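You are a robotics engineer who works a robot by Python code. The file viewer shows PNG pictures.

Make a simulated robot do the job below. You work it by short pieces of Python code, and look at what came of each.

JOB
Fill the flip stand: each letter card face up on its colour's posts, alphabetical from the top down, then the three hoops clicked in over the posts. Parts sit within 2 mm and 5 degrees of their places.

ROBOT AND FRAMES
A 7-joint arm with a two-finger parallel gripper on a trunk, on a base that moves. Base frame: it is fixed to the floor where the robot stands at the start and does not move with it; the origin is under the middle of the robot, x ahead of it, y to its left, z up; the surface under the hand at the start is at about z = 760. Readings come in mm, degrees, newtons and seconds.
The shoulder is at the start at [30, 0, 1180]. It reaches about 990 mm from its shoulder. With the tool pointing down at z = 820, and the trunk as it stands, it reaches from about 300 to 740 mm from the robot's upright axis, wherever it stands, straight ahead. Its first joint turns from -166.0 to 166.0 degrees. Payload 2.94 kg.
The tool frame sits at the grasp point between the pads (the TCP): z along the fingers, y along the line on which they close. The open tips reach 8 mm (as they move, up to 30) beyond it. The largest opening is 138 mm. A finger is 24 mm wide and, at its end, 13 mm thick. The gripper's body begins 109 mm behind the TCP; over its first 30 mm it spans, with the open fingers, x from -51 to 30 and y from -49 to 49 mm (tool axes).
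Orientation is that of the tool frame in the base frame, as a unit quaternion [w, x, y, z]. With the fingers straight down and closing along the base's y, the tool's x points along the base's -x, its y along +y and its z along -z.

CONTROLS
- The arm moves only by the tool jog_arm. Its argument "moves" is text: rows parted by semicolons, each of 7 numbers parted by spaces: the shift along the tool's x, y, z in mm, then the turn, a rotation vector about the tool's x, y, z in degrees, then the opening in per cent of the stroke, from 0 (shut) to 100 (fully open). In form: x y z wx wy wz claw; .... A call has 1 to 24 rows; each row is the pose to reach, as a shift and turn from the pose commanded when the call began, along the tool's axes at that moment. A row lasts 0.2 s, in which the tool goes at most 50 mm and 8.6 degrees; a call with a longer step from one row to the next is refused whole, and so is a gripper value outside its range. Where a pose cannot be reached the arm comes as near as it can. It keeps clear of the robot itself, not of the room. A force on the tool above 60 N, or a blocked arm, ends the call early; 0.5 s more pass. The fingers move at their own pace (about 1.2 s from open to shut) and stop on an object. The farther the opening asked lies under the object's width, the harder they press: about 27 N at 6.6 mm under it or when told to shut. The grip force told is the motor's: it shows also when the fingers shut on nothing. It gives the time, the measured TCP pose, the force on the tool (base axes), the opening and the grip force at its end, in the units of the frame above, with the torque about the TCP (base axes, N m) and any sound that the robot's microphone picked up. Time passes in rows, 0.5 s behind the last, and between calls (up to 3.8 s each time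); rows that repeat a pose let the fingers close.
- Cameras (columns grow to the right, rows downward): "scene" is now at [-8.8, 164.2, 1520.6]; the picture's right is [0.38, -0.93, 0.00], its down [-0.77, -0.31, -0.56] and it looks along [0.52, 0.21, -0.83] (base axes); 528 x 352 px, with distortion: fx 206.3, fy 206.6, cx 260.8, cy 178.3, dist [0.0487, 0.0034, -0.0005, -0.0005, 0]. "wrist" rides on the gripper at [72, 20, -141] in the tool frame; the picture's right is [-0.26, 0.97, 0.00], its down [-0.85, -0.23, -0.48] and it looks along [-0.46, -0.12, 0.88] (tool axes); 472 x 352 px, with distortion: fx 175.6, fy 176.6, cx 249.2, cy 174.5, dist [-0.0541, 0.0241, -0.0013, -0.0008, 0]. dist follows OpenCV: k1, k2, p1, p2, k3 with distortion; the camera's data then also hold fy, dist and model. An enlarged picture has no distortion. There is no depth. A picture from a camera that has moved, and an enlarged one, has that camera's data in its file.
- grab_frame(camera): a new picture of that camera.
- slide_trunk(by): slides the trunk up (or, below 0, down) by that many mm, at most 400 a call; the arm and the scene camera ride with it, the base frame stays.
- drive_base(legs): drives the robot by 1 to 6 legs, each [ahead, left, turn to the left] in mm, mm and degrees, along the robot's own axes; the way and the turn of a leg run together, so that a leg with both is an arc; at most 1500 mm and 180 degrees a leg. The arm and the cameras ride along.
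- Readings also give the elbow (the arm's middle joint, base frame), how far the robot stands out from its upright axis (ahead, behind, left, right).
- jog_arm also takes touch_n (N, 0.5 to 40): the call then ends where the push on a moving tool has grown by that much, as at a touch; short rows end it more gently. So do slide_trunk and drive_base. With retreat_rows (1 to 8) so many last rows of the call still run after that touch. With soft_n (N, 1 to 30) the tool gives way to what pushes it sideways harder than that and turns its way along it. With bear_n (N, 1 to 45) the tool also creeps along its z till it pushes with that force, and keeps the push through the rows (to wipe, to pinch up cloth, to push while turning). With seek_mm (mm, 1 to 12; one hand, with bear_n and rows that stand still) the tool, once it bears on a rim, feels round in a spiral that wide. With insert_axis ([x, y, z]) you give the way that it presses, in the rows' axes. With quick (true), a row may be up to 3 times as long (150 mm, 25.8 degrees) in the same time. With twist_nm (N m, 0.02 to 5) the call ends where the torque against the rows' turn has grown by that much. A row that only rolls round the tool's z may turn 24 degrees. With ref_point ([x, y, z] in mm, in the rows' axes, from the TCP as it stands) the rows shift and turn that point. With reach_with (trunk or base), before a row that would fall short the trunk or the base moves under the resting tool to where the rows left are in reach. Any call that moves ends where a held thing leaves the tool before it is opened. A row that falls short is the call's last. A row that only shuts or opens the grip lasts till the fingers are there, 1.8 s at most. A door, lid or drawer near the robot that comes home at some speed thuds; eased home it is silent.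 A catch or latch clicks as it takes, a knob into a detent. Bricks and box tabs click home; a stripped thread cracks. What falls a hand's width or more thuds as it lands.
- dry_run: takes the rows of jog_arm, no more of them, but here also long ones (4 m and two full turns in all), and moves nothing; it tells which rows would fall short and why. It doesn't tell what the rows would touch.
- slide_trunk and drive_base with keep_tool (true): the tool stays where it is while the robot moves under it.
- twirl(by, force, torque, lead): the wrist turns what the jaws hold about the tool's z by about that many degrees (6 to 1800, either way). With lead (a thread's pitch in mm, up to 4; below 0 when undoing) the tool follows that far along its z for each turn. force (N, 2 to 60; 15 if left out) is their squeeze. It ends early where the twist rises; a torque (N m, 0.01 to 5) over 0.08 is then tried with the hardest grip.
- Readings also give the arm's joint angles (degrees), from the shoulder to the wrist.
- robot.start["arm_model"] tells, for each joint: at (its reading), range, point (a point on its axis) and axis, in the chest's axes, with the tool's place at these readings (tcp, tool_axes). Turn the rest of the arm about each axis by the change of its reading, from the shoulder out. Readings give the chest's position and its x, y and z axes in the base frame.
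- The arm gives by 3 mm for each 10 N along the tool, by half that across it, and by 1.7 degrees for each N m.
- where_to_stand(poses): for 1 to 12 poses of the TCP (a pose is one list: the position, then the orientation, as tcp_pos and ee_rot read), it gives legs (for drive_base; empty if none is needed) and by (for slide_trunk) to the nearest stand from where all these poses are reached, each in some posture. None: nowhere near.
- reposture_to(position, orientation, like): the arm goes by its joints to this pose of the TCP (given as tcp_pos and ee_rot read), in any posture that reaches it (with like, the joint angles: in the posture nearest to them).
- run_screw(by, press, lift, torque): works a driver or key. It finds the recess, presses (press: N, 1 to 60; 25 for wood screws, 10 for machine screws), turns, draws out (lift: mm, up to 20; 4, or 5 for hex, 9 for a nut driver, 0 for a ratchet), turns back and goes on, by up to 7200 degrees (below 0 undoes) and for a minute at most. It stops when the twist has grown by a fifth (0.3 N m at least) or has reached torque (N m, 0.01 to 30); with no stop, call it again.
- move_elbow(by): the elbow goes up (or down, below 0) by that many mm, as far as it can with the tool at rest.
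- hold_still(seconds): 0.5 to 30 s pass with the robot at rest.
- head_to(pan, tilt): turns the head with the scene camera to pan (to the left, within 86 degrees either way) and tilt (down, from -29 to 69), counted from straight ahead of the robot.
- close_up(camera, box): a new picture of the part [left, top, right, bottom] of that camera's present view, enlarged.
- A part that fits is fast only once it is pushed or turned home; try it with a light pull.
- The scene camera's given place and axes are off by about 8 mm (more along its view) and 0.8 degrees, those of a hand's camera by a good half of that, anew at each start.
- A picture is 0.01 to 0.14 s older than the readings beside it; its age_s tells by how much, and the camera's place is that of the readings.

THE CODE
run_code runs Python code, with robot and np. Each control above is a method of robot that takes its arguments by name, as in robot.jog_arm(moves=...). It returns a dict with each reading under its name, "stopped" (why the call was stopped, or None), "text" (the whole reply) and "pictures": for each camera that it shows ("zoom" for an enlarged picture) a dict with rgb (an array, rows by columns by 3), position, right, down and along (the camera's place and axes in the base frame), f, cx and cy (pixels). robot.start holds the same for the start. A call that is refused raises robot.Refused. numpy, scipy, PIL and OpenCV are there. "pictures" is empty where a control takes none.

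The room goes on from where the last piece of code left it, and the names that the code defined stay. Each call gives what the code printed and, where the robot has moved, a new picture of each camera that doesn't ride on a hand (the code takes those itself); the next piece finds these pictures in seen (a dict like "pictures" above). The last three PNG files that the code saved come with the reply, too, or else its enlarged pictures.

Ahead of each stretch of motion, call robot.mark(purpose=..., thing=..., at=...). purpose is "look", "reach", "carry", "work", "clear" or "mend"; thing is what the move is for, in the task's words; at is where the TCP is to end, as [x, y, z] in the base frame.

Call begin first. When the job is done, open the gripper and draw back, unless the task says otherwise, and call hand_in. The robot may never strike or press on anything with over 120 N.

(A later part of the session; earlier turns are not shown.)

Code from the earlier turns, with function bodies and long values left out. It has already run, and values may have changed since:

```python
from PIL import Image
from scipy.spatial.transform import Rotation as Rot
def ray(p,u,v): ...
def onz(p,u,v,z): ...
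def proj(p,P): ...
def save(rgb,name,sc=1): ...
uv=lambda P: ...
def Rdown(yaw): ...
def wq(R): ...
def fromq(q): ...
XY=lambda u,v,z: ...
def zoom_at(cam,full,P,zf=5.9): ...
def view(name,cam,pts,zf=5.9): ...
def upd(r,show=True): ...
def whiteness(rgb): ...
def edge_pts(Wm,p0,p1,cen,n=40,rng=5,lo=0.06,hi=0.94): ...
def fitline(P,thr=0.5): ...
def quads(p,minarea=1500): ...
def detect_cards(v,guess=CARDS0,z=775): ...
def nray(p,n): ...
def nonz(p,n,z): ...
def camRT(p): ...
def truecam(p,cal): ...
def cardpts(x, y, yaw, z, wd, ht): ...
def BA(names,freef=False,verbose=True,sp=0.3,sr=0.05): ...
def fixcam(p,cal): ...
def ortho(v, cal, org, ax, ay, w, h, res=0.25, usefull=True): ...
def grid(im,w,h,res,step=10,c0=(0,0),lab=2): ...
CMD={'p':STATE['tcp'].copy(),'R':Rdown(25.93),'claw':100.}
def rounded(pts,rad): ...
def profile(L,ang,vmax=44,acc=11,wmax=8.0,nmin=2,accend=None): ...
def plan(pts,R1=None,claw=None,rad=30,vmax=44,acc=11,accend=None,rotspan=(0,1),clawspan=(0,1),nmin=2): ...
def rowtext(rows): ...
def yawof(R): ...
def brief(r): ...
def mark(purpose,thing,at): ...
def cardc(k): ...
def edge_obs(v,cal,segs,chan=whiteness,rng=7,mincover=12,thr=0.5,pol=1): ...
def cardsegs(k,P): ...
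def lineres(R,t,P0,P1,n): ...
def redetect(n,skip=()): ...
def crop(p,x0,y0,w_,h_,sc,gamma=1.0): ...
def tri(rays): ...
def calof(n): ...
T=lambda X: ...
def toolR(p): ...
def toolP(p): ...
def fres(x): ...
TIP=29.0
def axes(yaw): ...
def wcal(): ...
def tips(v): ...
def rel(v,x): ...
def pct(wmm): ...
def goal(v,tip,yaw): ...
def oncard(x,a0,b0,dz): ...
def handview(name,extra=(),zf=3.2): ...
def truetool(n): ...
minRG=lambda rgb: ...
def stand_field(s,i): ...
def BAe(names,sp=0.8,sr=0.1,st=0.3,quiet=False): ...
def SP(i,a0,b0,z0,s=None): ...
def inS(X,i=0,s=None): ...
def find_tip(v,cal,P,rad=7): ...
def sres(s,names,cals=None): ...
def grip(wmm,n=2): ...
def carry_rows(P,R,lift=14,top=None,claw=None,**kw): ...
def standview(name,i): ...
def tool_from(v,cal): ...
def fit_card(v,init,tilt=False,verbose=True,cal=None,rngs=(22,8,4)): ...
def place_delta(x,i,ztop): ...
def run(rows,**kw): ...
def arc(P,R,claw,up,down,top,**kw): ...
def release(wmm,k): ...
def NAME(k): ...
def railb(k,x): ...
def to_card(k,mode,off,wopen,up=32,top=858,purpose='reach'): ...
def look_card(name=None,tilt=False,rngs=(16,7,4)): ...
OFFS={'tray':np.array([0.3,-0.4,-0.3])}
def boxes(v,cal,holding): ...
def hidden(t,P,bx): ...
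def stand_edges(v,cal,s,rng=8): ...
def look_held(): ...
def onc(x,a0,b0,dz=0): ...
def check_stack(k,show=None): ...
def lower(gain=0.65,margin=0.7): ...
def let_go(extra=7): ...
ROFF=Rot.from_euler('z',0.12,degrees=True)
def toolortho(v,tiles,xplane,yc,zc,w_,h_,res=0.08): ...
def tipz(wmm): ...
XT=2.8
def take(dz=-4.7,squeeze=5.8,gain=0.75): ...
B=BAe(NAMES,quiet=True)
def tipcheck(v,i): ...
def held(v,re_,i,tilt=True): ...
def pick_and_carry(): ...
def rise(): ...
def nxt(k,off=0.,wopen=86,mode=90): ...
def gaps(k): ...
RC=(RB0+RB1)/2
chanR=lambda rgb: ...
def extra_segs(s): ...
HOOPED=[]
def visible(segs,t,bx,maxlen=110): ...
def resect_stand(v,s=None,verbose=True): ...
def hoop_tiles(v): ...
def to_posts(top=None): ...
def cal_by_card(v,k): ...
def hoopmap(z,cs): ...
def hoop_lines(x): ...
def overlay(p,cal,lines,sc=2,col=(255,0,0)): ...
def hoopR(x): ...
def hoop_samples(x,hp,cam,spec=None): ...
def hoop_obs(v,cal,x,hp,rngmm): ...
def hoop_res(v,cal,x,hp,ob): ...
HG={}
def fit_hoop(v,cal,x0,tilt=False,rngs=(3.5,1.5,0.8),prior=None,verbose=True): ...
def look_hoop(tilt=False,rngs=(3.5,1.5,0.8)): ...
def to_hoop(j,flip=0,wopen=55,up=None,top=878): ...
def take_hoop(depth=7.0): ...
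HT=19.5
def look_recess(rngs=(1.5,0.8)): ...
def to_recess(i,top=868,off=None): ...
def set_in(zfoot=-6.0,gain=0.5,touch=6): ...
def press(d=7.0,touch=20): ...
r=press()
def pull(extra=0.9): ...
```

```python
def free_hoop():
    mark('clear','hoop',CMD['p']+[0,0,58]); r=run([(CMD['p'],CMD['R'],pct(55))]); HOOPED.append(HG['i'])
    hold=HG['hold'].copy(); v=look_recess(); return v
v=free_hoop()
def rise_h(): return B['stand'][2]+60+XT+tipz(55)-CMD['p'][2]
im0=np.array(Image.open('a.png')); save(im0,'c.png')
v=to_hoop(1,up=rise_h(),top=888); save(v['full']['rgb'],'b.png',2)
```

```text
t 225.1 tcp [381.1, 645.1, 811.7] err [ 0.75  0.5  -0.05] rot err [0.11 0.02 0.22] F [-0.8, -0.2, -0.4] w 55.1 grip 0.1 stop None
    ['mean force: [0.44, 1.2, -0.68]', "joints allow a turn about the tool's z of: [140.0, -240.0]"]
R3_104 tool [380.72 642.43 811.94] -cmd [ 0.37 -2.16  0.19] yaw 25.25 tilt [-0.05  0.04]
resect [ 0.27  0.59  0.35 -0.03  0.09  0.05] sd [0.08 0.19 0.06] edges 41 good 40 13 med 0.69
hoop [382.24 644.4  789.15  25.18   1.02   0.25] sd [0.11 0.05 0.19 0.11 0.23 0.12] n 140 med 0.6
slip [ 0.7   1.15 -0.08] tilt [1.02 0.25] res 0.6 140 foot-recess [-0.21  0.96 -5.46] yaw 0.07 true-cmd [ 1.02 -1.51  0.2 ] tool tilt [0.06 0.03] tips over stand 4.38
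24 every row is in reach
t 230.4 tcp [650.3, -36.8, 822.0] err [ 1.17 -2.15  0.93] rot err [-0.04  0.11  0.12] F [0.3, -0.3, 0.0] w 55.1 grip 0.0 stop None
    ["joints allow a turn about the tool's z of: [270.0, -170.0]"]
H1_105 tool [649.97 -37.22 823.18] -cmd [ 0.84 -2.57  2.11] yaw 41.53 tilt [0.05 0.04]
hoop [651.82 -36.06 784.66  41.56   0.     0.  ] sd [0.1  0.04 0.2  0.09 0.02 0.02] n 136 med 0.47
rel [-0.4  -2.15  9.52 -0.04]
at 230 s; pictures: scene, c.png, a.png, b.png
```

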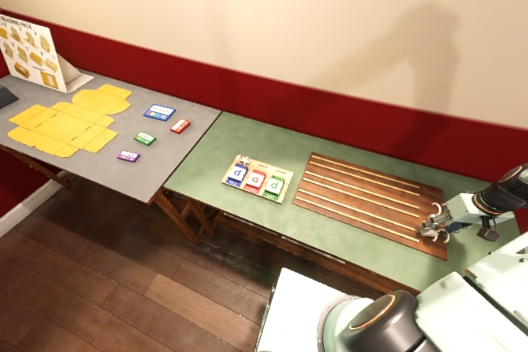

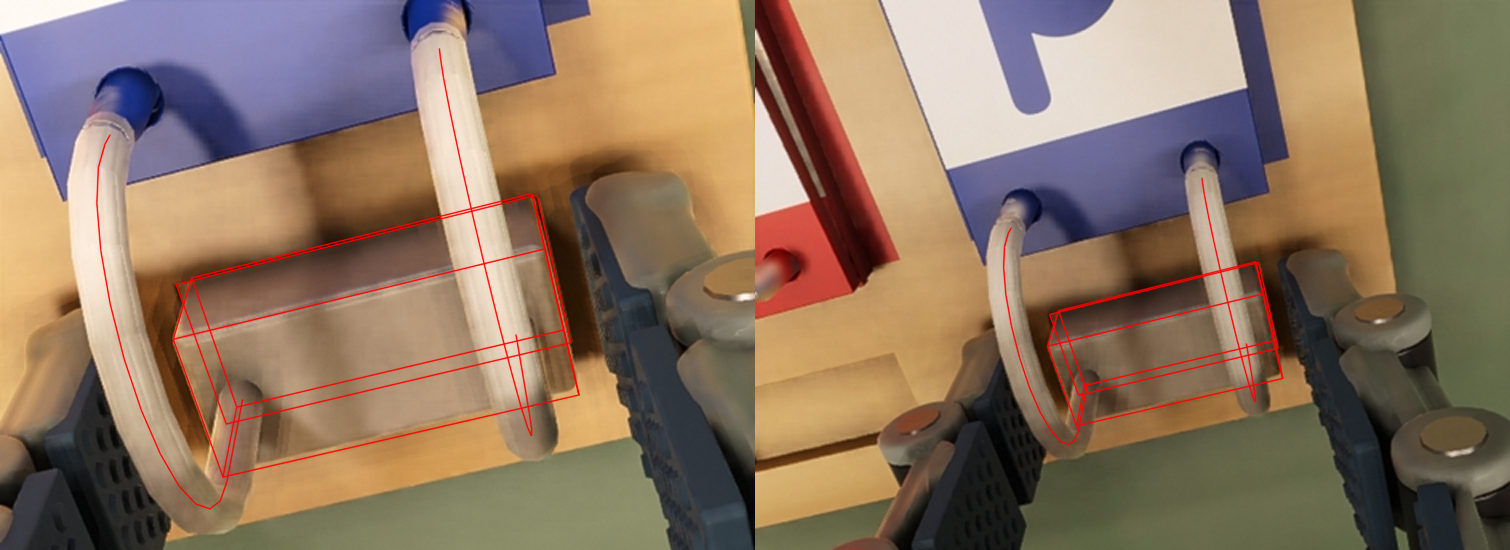

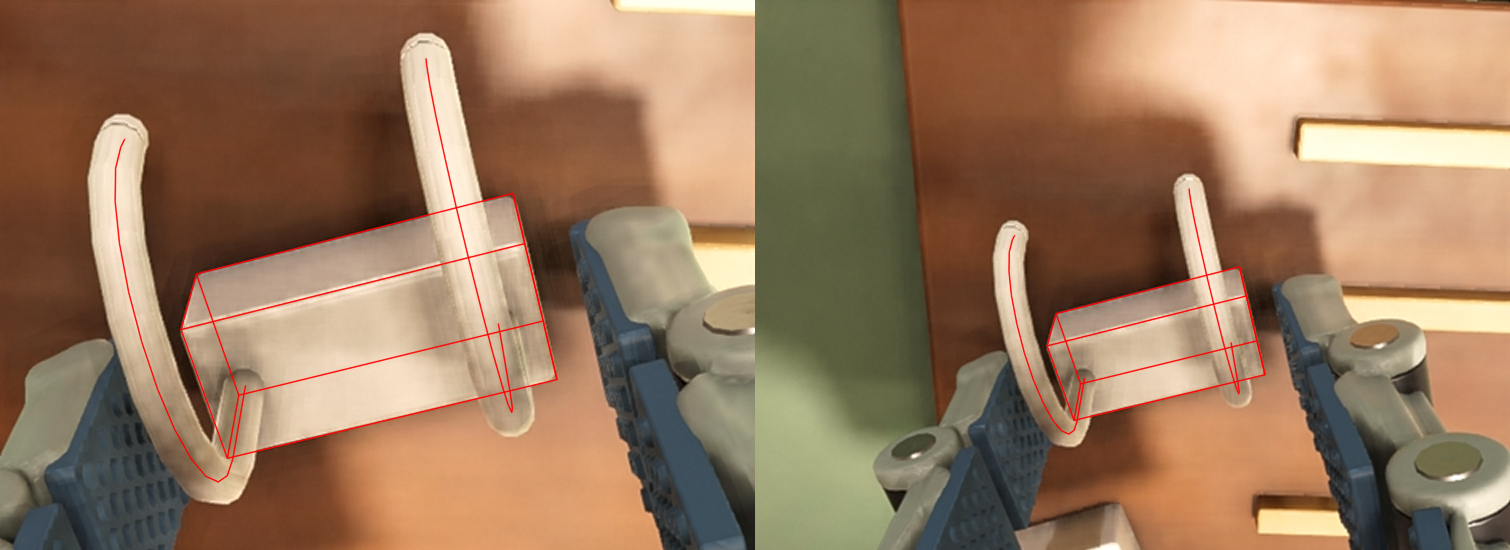

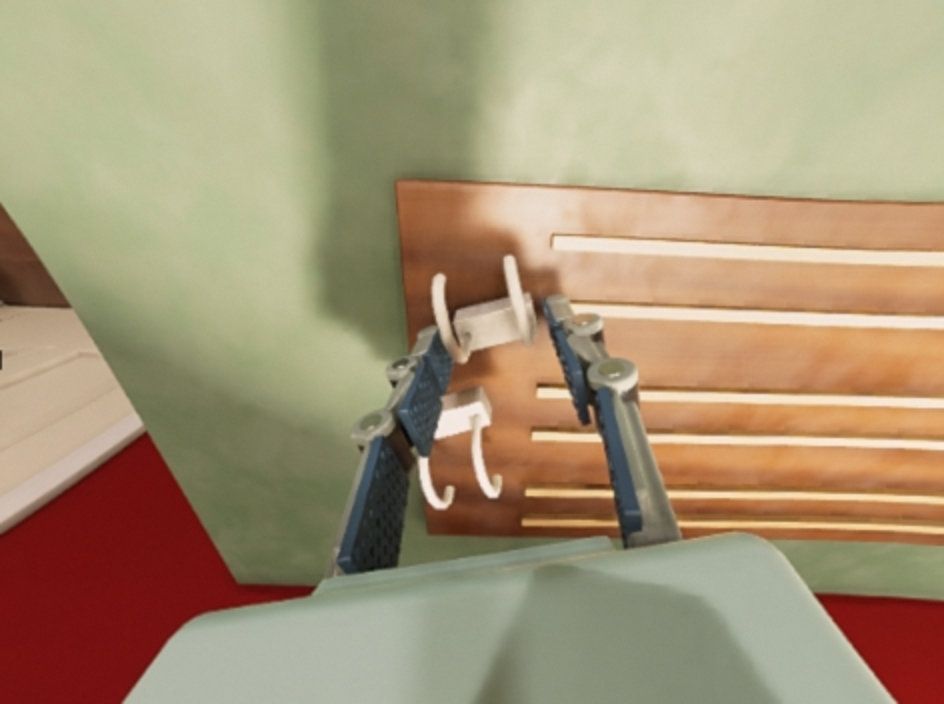

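```python
if take_hoop(6.6):
    OFFS['recess']=np.array([1.5,-1.1,-0.2])
    v=to_recess(0); save(v['full']['rgb'],'b.png',2)
```

```text
t 231.7 tcp [653.1, -34.9, 808.1] err [ 2.54 -1.14  2.01] rot err [-0.04  0.11  0.12] F [0.7, 0.3, -0.8] w 55.1 grip 0.0 stop None
    ["joints allow a turn about the tool's z of: [270.0, -170.0]"]
t 232.7 tcp [653.2, -35.0, 808.0] err [ 2.64 -1.24  1.91] rot err [-0.04  0.11  0.12] F [-0.5, 0.0, 0.2] w 46.1 grip 26.9 stop None
    ['mean force: [0.15, 0.19, 0.28]', "joints allow a turn about the tool's z of: [270.0, -170.0]"]
H1_106 tool [652.06 -36.05 806.5 ] -cmd [ 1.5  -2.3   0.41] yaw 41.48 tilt [-0.07  0.14]
hoop [651.84 -35.97 782.98  41.72  -0.05  -0.08] sd [0.11 0.06 0.19 0.1  0.17 0.14] n 113 med 0.32
rel [ 0.19  0.03 -5.48 -0.24]
depth 6.62
22 every row is in reach
t 237.5 tcp [419.1, 569.1, 825.5] err [ 3.13  0.13 -0.83] rot err [ 0.2   0.16 -0.18] F [-0.7, 0.0, -1.2] w 46.1 grip 26.9 stop None
    ["joints allow a turn about the tool's z of: [160.0, -240.0]"]
R1_107 tool [419.03 568.24 826.67] -cmd [ 3.06 -0.72  0.34] yaw 24.82 tilt [0.3  0.07]
resect [-0.85 -0.24  0.01  0.09 -0.02  0.09] sd [0.2  0.24 0.14] edges 31 good 29 11 med 0.83
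slip [ 0.02 -0.05 -0.14] tilt [-0.02  0.49] res 0.26 114 foot-recess [0.79 0.91 8.14] yaw -0.32 true-cmd [ 2.79 -1.69  0.08] tool tilt [0.31 0.16] tips over stand 18.38
at 238 s; pictures: scene, a.png, b.png
```

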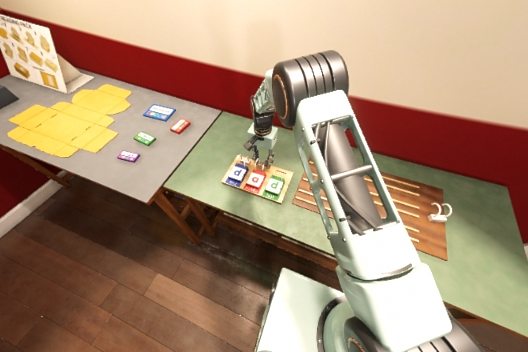

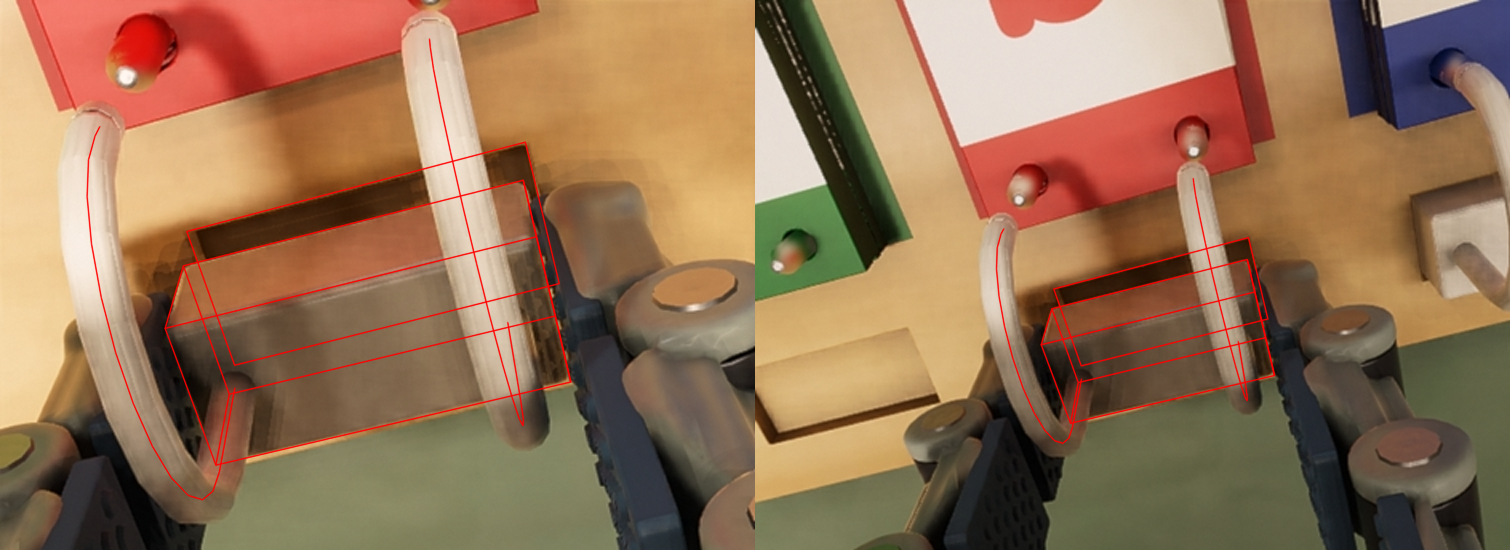

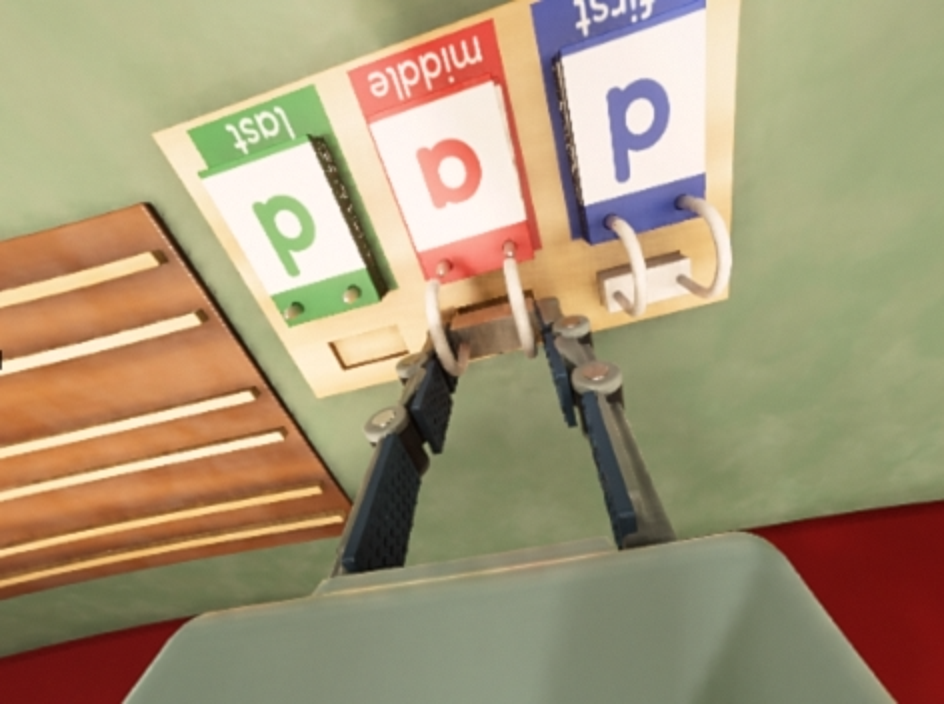

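```python
v=set_in(1.3)
if abs(HG['e'][0])<0.45 and abs(HG['e'][1])<0.55: v=set_in(-5.5)
```

```text
t 238.7 tcp [416.5, 568.1, 819.3] err [ 1.21 -1.06 -0.19] rot err [ 0.34  0.07 -0.18] F [0.0, 0.3, 0.2] w 46.1 grip 26.7 stop None
    ["joints allow a turn about the tool's z of: [160.0, -240.0]"]
[-0.02, -0.02, 0.04]
R1_108 tool [416.21 567.59 819.16] -cmd [ 0.92 -1.57 -0.33] yaw 24.77 tilt [0.3  0.09]
resect [-0.28  1.08 -0.27  0.1   0.   -0.01] sd [0.15 0.21 0.09] edges 36 good 33 10 med 0.81
slip [ 0.06 -0.07 -0.23] tilt [0.   0.31] res 0.35 116 foot-recess [-0.06 -0.77  1.4 ] yaw -0.15 true-cmd [ 1.54 -1.73  0.27] tool tilt [0.29 0.18] tips over stand 11.72
at 239 s; pictures: scene, a.png
```

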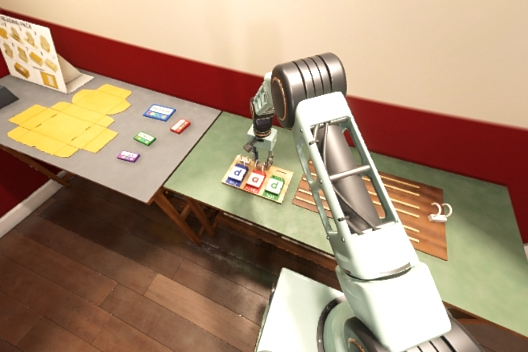

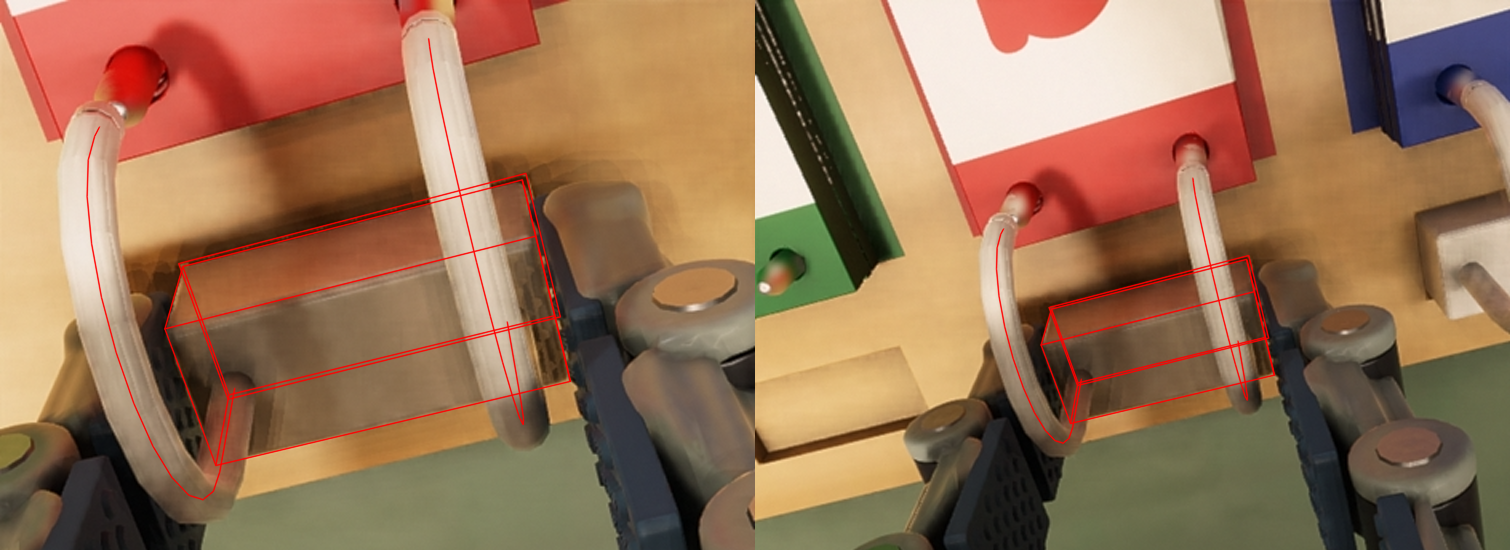

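```python
v=set_in(-5.5)
```

```text
t 240.0 tcp [418.0, 569.5, 813.1] err [2.35 0.2  0.51] rot err [ 0.34  0.07 -0.18] F [0.3, 1.0, 1.4] w 46.1 grip 26.3 stop None
    ["joints allow a turn about the tool's z of: [160.0, -240.0]"]
[0.0, 0.02, -0.01]
R1_109 tool [416.42 567.85 812.56] -cmd [ 0.77 -1.44 -0.03] yaw 24.81 tilt [0.27 0.08]
resect [ 0.18  1.22 -0.09 -0.02 -0.03 -0.  ] sd [0.11 0.18 0.07] edges 34 good 31 10 med 0.42
slip [-0.01 -0.15 -0.18] tilt [-0.15  0.14] res 0.39 109 foot-recess [-0.28  0.01 -5.06] yaw -0.19 true-cmd [ 1.81 -1.17  0.66] tool tilt [0.24 0.06] tips over stand 5.21
at 240 s; pictures: scene, a.png
```

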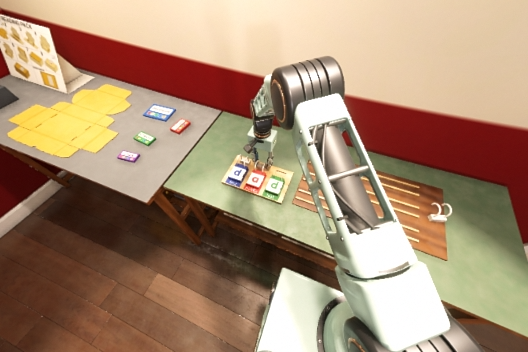

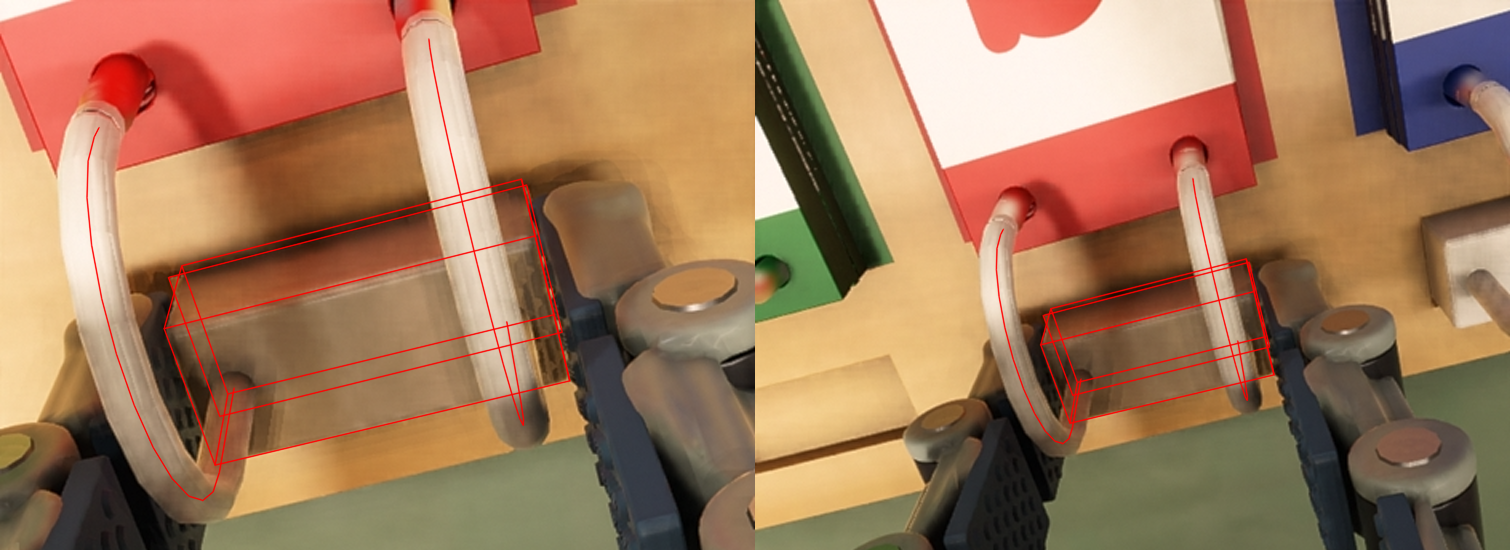

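```python
r=press(); v=look_recess()
if 'heard' in r['text']: v=pull()
```

```text
t 241.3 tcp [417.6, 570.0, 812.7] err [1.95 0.7  7.11] rot err [ 0.09  0.14 -0.04] F [0.8, -0.6, 11.1] w 46.1 grip 26.4 stop None
    ["joints allow a turn about the tool's z of: [160.0, -240.0]", 'heard: snap']
[-0.19, 0.09, 0.0] None
R1_110 tool [416.85 568.71 812.02] -cmd [ 1.2  -0.58  6.43] yaw 24.79 tilt [ 0.02 -0.02]
resect [-0.92  0.91  0.21  0.02  0.04  0.03] sd [0.11 0.17 0.07] edges 34 good 30 10 med 0.43
slip [ 0.1  -0.03 -0.25] tilt [0.12 0.14] res 0.32 113 foot-recess [-0.03  0.53 -6.14] yaw -0.28 true-cmd [ 2.18 -1.24  6.65] tool tilt [0.06 0.01] tips over stand 4.2
t 242.4 tcp [417.6, 570.0, 812.7] err [ 1.95  0.7  -0.25] rot err [ 0.09  0.14 -0.04] F [1.5, 0.3, -3.9] w 46.1 grip 27.4 stop None
    ['mean force: [3.44, 0.94, -2.82]', "joints allow a turn about the tool's z of: [160.0, -240.0]"]
R1_111 tool [416.81 568.73 811.95] -cmd [ 1.16 -0.56 -1.  ] yaw 24.79 tilt [-0.02 -0.04]
resect [-0.93  0.96  0.14  0.02  0.04  0.03] sd [0.11 0.17 0.07] edges 34 good 31 10 med 0.43
slip [ 0.08 -0.02 -0.18] tilt [0.25 0.05] res 0.36 112 foot-recess [-0.02  0.56 -6.06] yaw -0.22 true-cmd [ 2.16 -1.22 -0.69] tool tilt [ 0.03 -0.02] tips over stand 4.22
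at 242 s; pictures: scene, a.png
```

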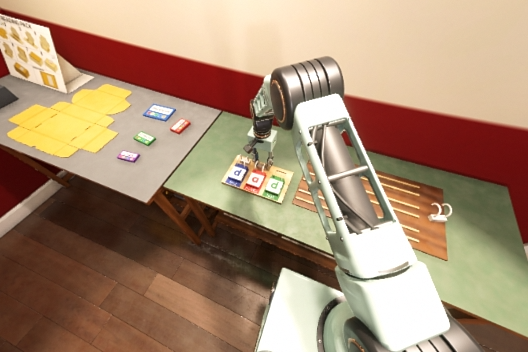

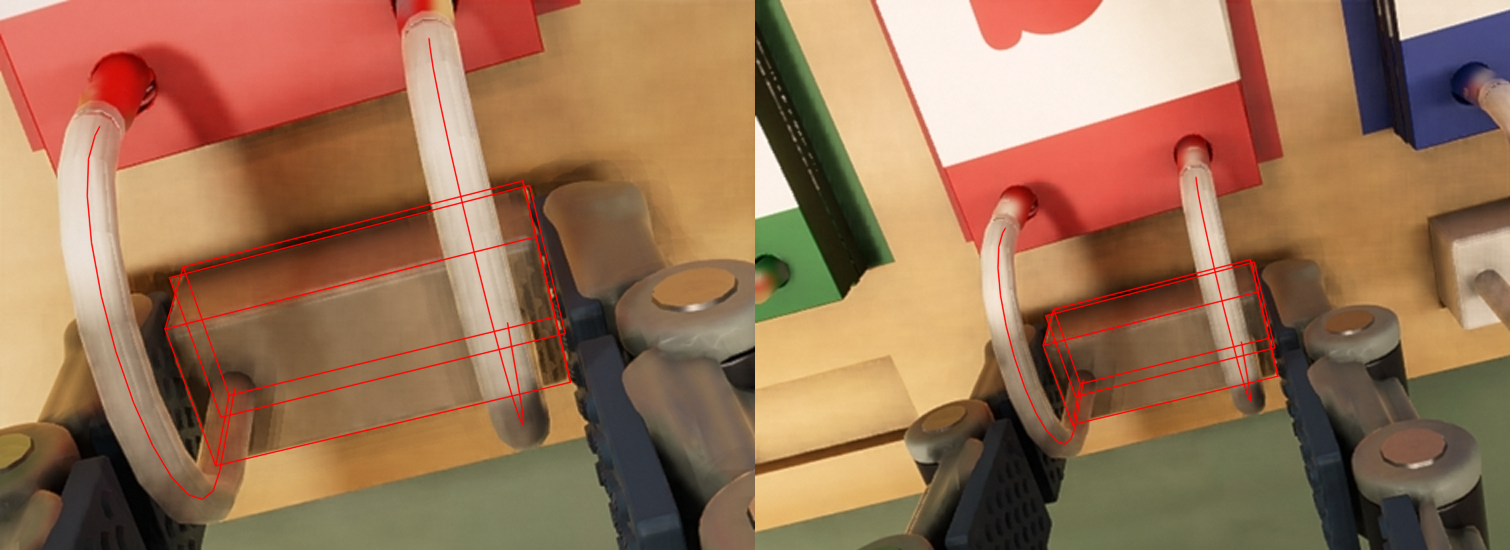

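```python
v=free_hoop(); save(np.array(Image.open('a.png')),'c.png')
OFFS['hoop']=np.array([1.6,-2.1,0.8])
v=to_hoop(2,flip=-180,up=rise_h(),top=888); save(v['full']['rgb'],'b.png',2)
```

```text
t 243.4 tcp [417.5, 570.1, 812.9] err [ 1.85  0.8  -0.05] rot err [ 0.09  0.14 -0.04] F [-0.1, 0.0, -0.6] w 54.8 grip 0.0 stop None
    ['mean force: [0.55, -0.08, -0.93]', "joints allow a turn about the tool's z of: [160.0, -240.0]"]
R1_112 tool [416.72 568.82 812.1 ] -cmd [ 1.07 -0.48 -0.85] yaw 24.79 tilt [-0.02 -0.  ]
resect [-0.92  1.02  0.21  0.02  0.04  0.03] sd [0.11 0.18 0.07] edges 33 good 29 10 med 0.45
slip [0.3  0.03 0.46] tilt [1.23 0.16] res 0.41 137 foot-recess [-0.13  1.13 -5.3 ] yaw -0.28 true-cmd [ 2.14 -1.1  -0.58] tool tilt [0.02 0.02] tips over stand 4.78
23 every row is in reach
t 248.4 tcp [724.2, -29.0, 820.9] err [1.3  0.75 0.63] rot err [ 0.    0.   -0.05] F [0.4, -0.1, -0.3] w 54.8 grip 0.2 stop None
    ["joints allow a turn about the tool's z of: [260.0, -160.0]"]
H2_113 tool [723.85 -28.57 820.09] -cmd [ 0.95  1.17 -0.18] yaw 45.14 tilt [ 0.01 -0.07]
hoop [724.88 -29.93 783.8  225.12  -0.    -0.02] sd [0.09 0.05 0.2  0.11 0.02 0.03] n 143 med 0.54
rel [   1.67   -0.26    7.29 -179.98]
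at 248 s; pictures: scene, c.png, a.png, b.png
```

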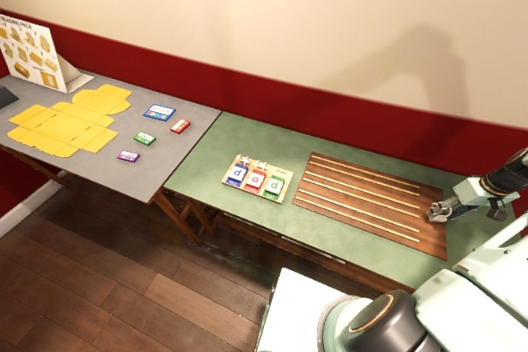

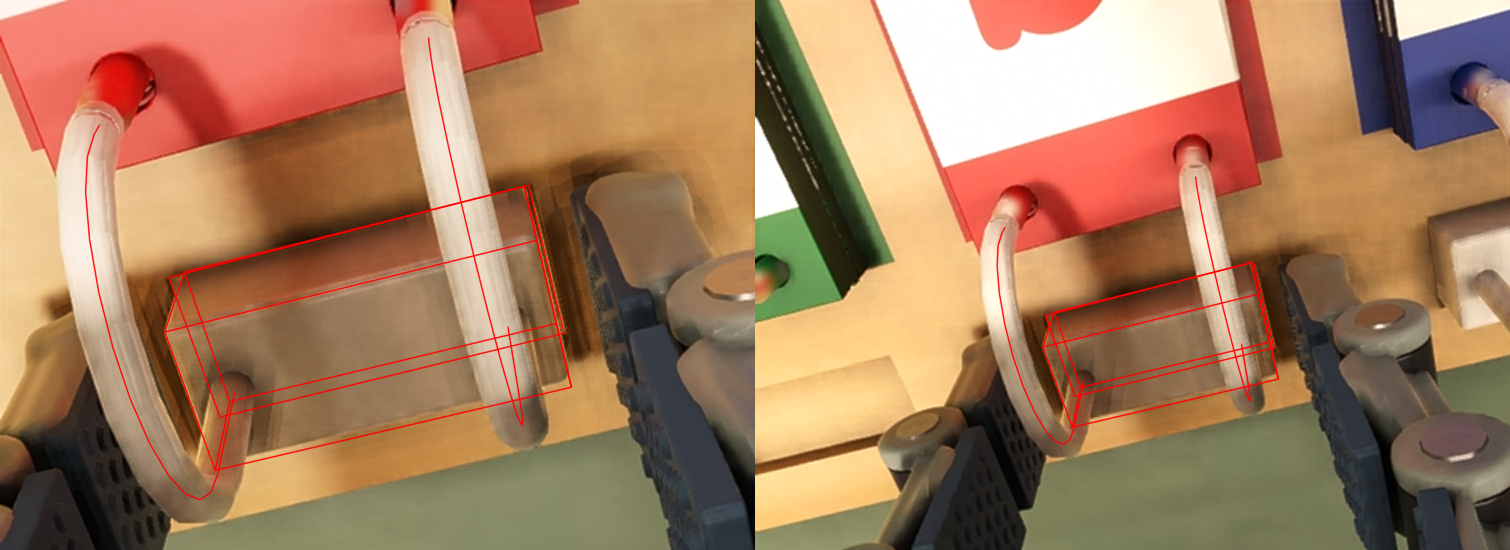

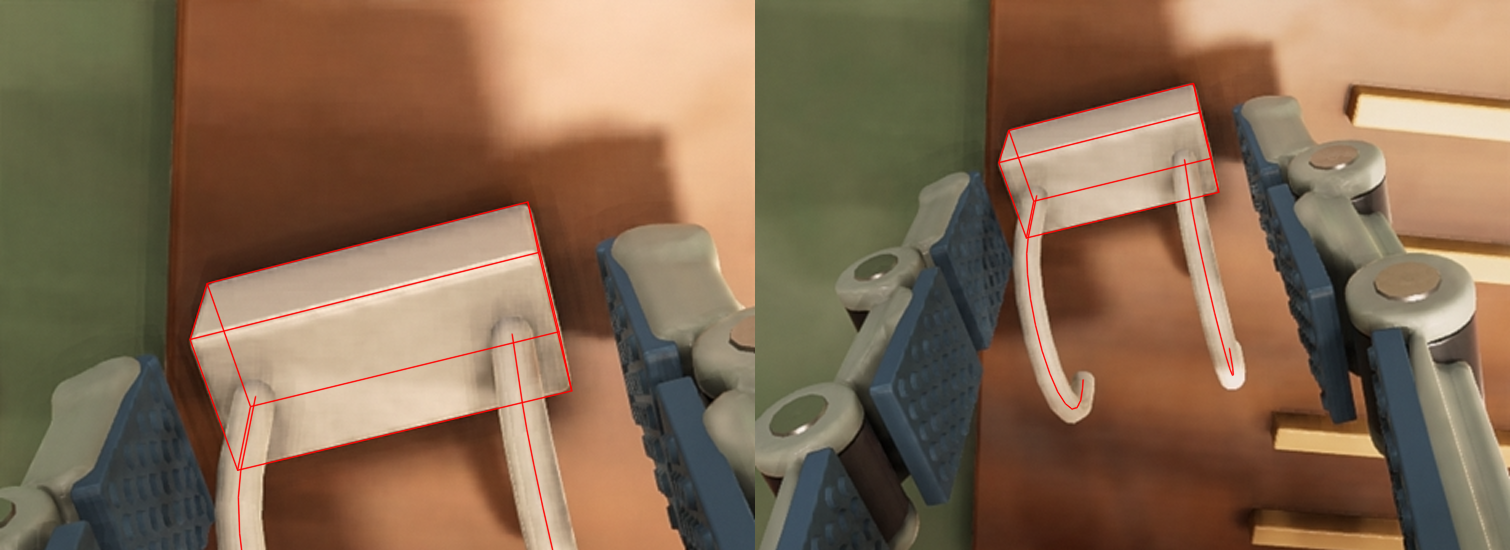

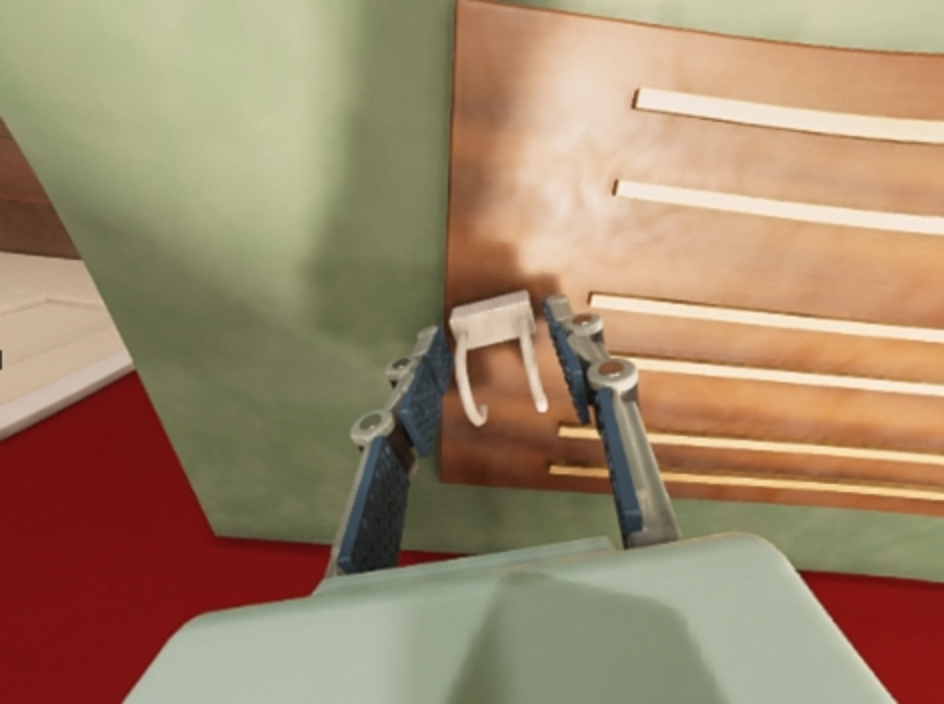

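```python
ok=take_hoop(7.0)
if ok:
    HG['i']=1; h=HG['hold']; sy=B['stand'][3]
    P=SP(1,h[0],RC+h[1],8+HT+h[2])+[0,0,TIP]-np.array([1.7,-1.3,0.]); R=ROFF*Rdown(sy+h[3])
    rows=arc(P,CMD['R'],None,25,12,866,acc=7.5,accend=8,nmin=24)
    rv=(CMD['R'].inv()*R).as_rotvec(); print(len(rows),np.degrees(rv))
    w_=np.r_[0,0.25,0.75,np.ones(18),0.75,0.3,0]; fr_=np.cumsum(w_)/w_.sum(); print(np.degrees(np.linalg.norm(rv))/w_.sum())
    rows=[(q[0],CMD['R']*Rot.from_rotvec(rv*f_),q[2]) for q,f_ in zip(rows,fr_)]
    print(np.array([np.r_[uv(q[0]),yawof(q[1])] for q in rows]).round(0))
    t=robot.dry_run(moves=rowtext(rows))['text']; print(t)
    if 'every row' in t:
        mark('carry','hoop',P-[0,0,14]); r=run(rows); v=look_recess(); save(v['full']['rgb'],'b.png',2)
```

```text
t 249.6 tcp [726.5, -31.1, 808.3] err [ 2.87 -0.4   1.17] rot err [ 0.    0.   -0.05] F [-0.6, 0.4, 0.6] w 54.8 grip 0.0 stop None
    ["joints allow a turn about the tool's z of: [260.0, -150.0]"]
t 250.5 tcp [726.1, -30.9, 808.4] err [ 2.47 -0.2   1.27] rot err [ 0.    0.   -0.05] F [-0.3, -0.2, 0.5] w 45.9 grip 26.7 stop None
    ['mean force: [-0.33, 0.06, 0.02]', "joints allow a turn about the tool's z of: [260.0, -150.0]"]
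H2_114 tool [724.86 -32.05 807.4 ] -cmd [ 1.22 -1.35  0.27] yaw 45.26 tilt [-0.03 -0.11]
hoop [725.36 -31.38 782.71 225.27   0.24  -0.08] sd [0.11 0.06 0.2  0.12 0.27 0.13] n 120 med 0.41
rel [ -0.17   0.81  -4.31 179.99]
depth 5.46
24 [   0.            0.         -159.89090583]
7.97460876932963
[[ 342.  638.  811.   45.]
 [ 342.  638.  820.   47.]
 [ 342.  638.  836.   53.]
 [ 329.  638.  853.   61.]
 [ 304.  637.  862.   69.]
 [ 270.  636.  866.   77.]
 [ 235.  635.  866.   85.]
 [ 200.  634.  866.   93.]
 [ 165.  633.  866.  101.]
 [ 129.  632.  866.  109.]
 [  94.  631.  866.  117.]
 [  59.  630.  866.  125.]
 [  24.  629.  866.  133.]
 [ -12.  628.  866.  141.]
 [ -47.  627.  866.  149.]
 [ -82.  626.  866.  157.]
 [-117.  625.  866.  165.]
 [-152.  624.  866.  173.]
 [-187.  623.  865. -179.]
 [-217.  622.  862. -171.]
 [-238.  622.  854. -163.]
 [-248.  622.  841. -157.]
 [-248.  622.  831. -155.]
 [-248.  622.  827. -155.]]
every row is in reach
t 255.6 tcp [453.6, 493.9, 826.6] err [ 1.65  0.1  -0.7 ] rot err [ 0.11  0.03 -0.04] F [-0.1, -0.8, -0.8] w 45.9 grip 26.4 stop None
    ["joints allow a turn about the tool's z of: [360.0, -60.0]"]
R2_115 tool [454.58 494.14 826.13] -cmd [ 2.63  0.34 -1.17] yaw -154.92 tilt [ 0.24 -0.09]
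resect [ 1.71  1.77 -0.35  0.05 -0.01 -0.08] sd [0.28 0.31 0.22] edges 27 good 27 5 med 0.17
slip [-0.14  0.06 -0.42] tilt [0.26 0.2 ] res 0.39 118 foot-recess [-0.09 -0.02  7.48] yaw -0.12 true-cmd [ 1.67 -1.54 -0.1 ] tool tilt [ 0.29 -0.13] tips over stand 19.16
at 256 s; pictures: scene, a.png, b.png
```

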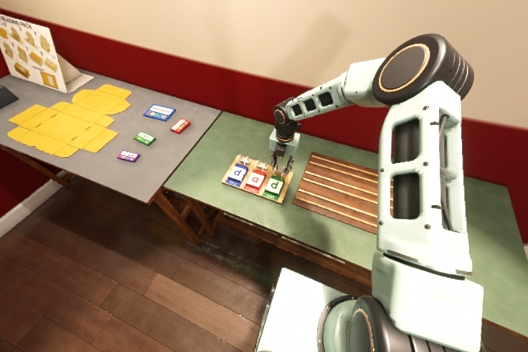

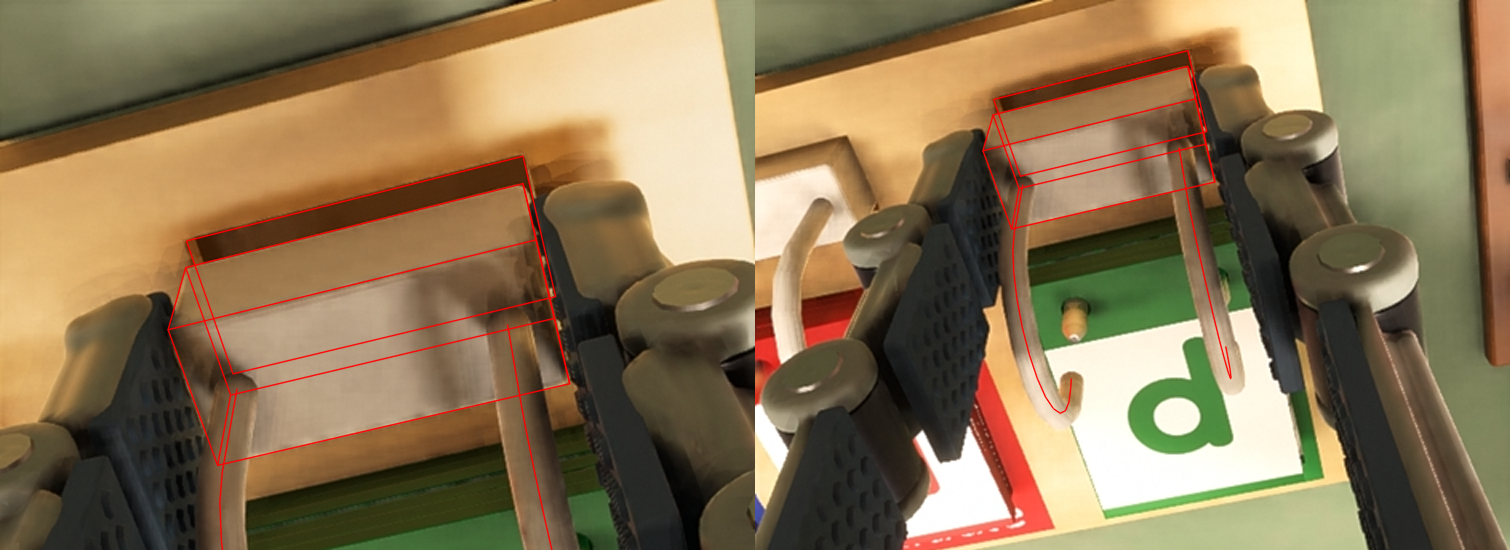

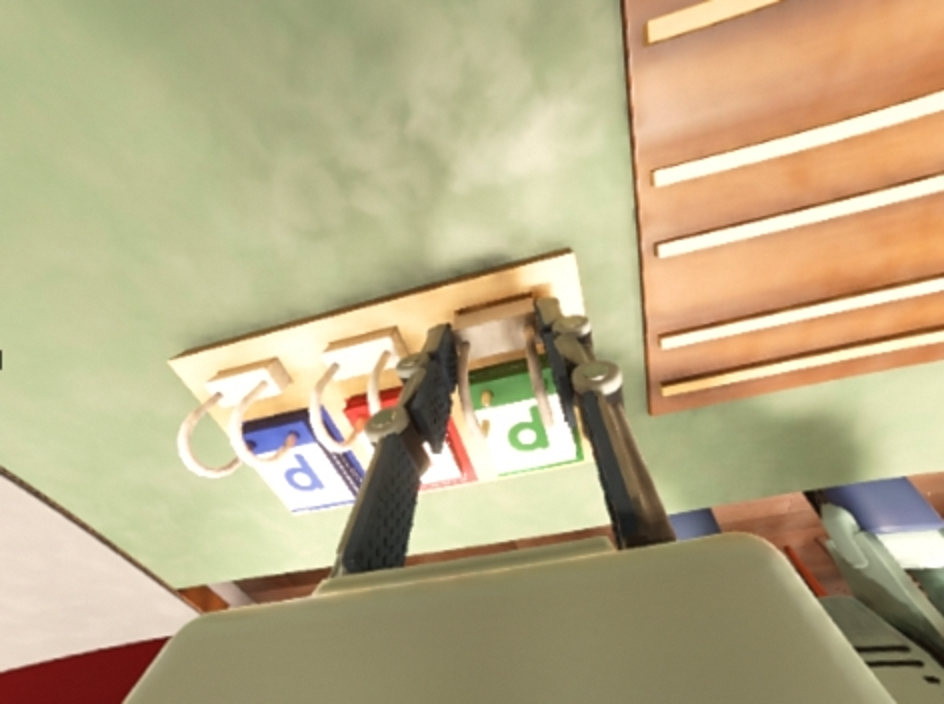

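```python
v=set_in(-5.5)
```

```text
t 257.4 tcp [452.7, 492.6, 813.6] err [ 0.75 -1.2  -0.72] rot err [ 0.03 -0.11 -0.04] F [-0.3, -0.3, 2.0] w 45.9 grip 26.9 stop None
    ["joints allow a turn about the tool's z of: [360.0, -60.0]"]
[-0.02, 0.0, 0.01]
R2_116 tool [454.28 492.94 812.28] -cmd [ 2.33 -0.86 -2.04] yaw -154.97 tilt [ 0.21 -0.06]
resect [ 0.78  1.58 -1.94  0.07 -0.03 -0.06] sd [0.28 0.31 0.23] edges 27 good 27 5 med 0.15
hoop [ 452.89  491.79  788.43 -335.08   -3.37    0.4 ] sd [0.13 0.1  0.25 0.17 0.34 0.21] n 118 med 0.69
slip [-0.61 -0.07 -1.51] tilt [-3.37  0.4 ] res 0.69 118 foot-recess [ 0.01 -1.33 -6.15] yaw -0.2 true-cmd [ 2.15 -1.59  0.32] tool tilt [ 0.28 -0.12] tips over stand 6.59
at 257 s; pictures: scene, a.png
```

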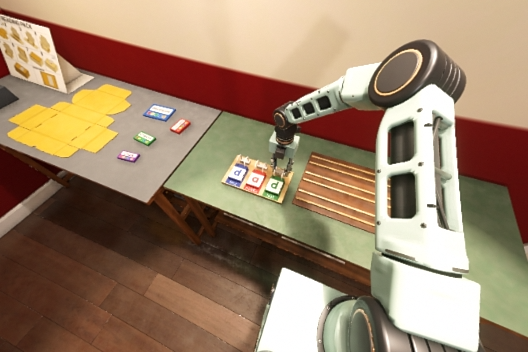

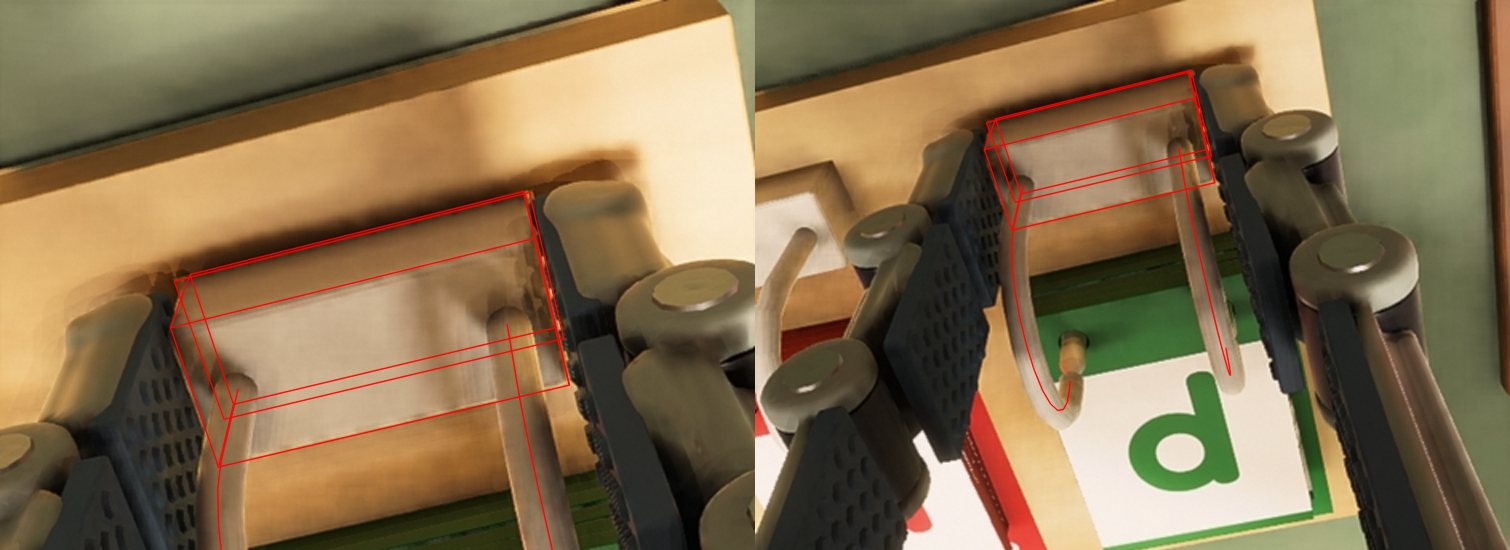

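```python
r=press(); v=look_recess()
if 'heard' in r['text']: v=pull(0.7)
```

```text
t 258.8 tcp [452.6, 493.8, 812.2] err [ 0.65 -0.    4.88] rot err [-0.11 -0.03 -0.04] F [-0.1, -2.0, 13.6] w 45.9 grip 26.8 stop None
    ["joints allow a turn about the tool's z of: [360.0, -60.0]", 'heard: snap']
[-0.18, 0.08, -0.03] None
R2_117 tool [454.25 492.53 812.49] -cmd [ 2.3  -1.27  5.17] yaw -155.02 tilt [0.02 0.07]
resect [ 0.4   1.6  -0.79  0.19 -0.07 -0.11] sd [0.34 0.39 0.3 ] edges 26 good 26 5 med 0.16
hoop [ 452.44  491.79  787.51 -335.15   -3.13    0.39] sd [0.13 0.1  0.26 0.17 0.35 0.22] n 120 med 0.79
slip [-0.67 -0.05 -1.48] tilt [-3.13  0.39] res 0.79 120 foot-recess [-0.17 -1.65 -7.08] yaw -0.27 true-cmd [ 1.78 -1.56  6.36] tool tilt [ 0.17 -0.09] tips over stand 5.63
t 259.9 tcp [452.6, 493.8, 812.2] err [ 0.65 -0.   -1.97] rot err [-0.11 -0.03 -0.04] F [2.3, -0.7, -2.7] w 45.9 grip 26.5 stop None
    ['mean force: [2.0, -1.01, -2.18]', "joints allow a turn about the tool's z of: [360.0, -60.0]"]
R2_118 tool [454.29 492.55 812.48] -cmd [ 2.34 -1.25 -1.7 ] yaw -155.02 tilt [-0.02  0.06]
resect [ 0.34  1.72 -0.83  0.21 -0.06 -0.1 ] sd [0.34 0.38 0.29] edges 26 good 26 5 med 0.17
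hoop [ 452.44  491.85  787.51 -335.11   -3.17    0.41] sd [0.14 0.09 0.26 0.16 0.34 0.21] n 120 med 0.77
slip [-0.69 -0.01 -1.53] tilt [-3.17  0.41] res 0.77 120 foot-recess [-0.23 -1.65 -7.07] yaw -0.23 true-cmd [ 1.77 -1.52 -0.44] tool tilt [ 0.13 -0.13] tips over stand 5.69
at 260 s; pictures: scene, a.png
```

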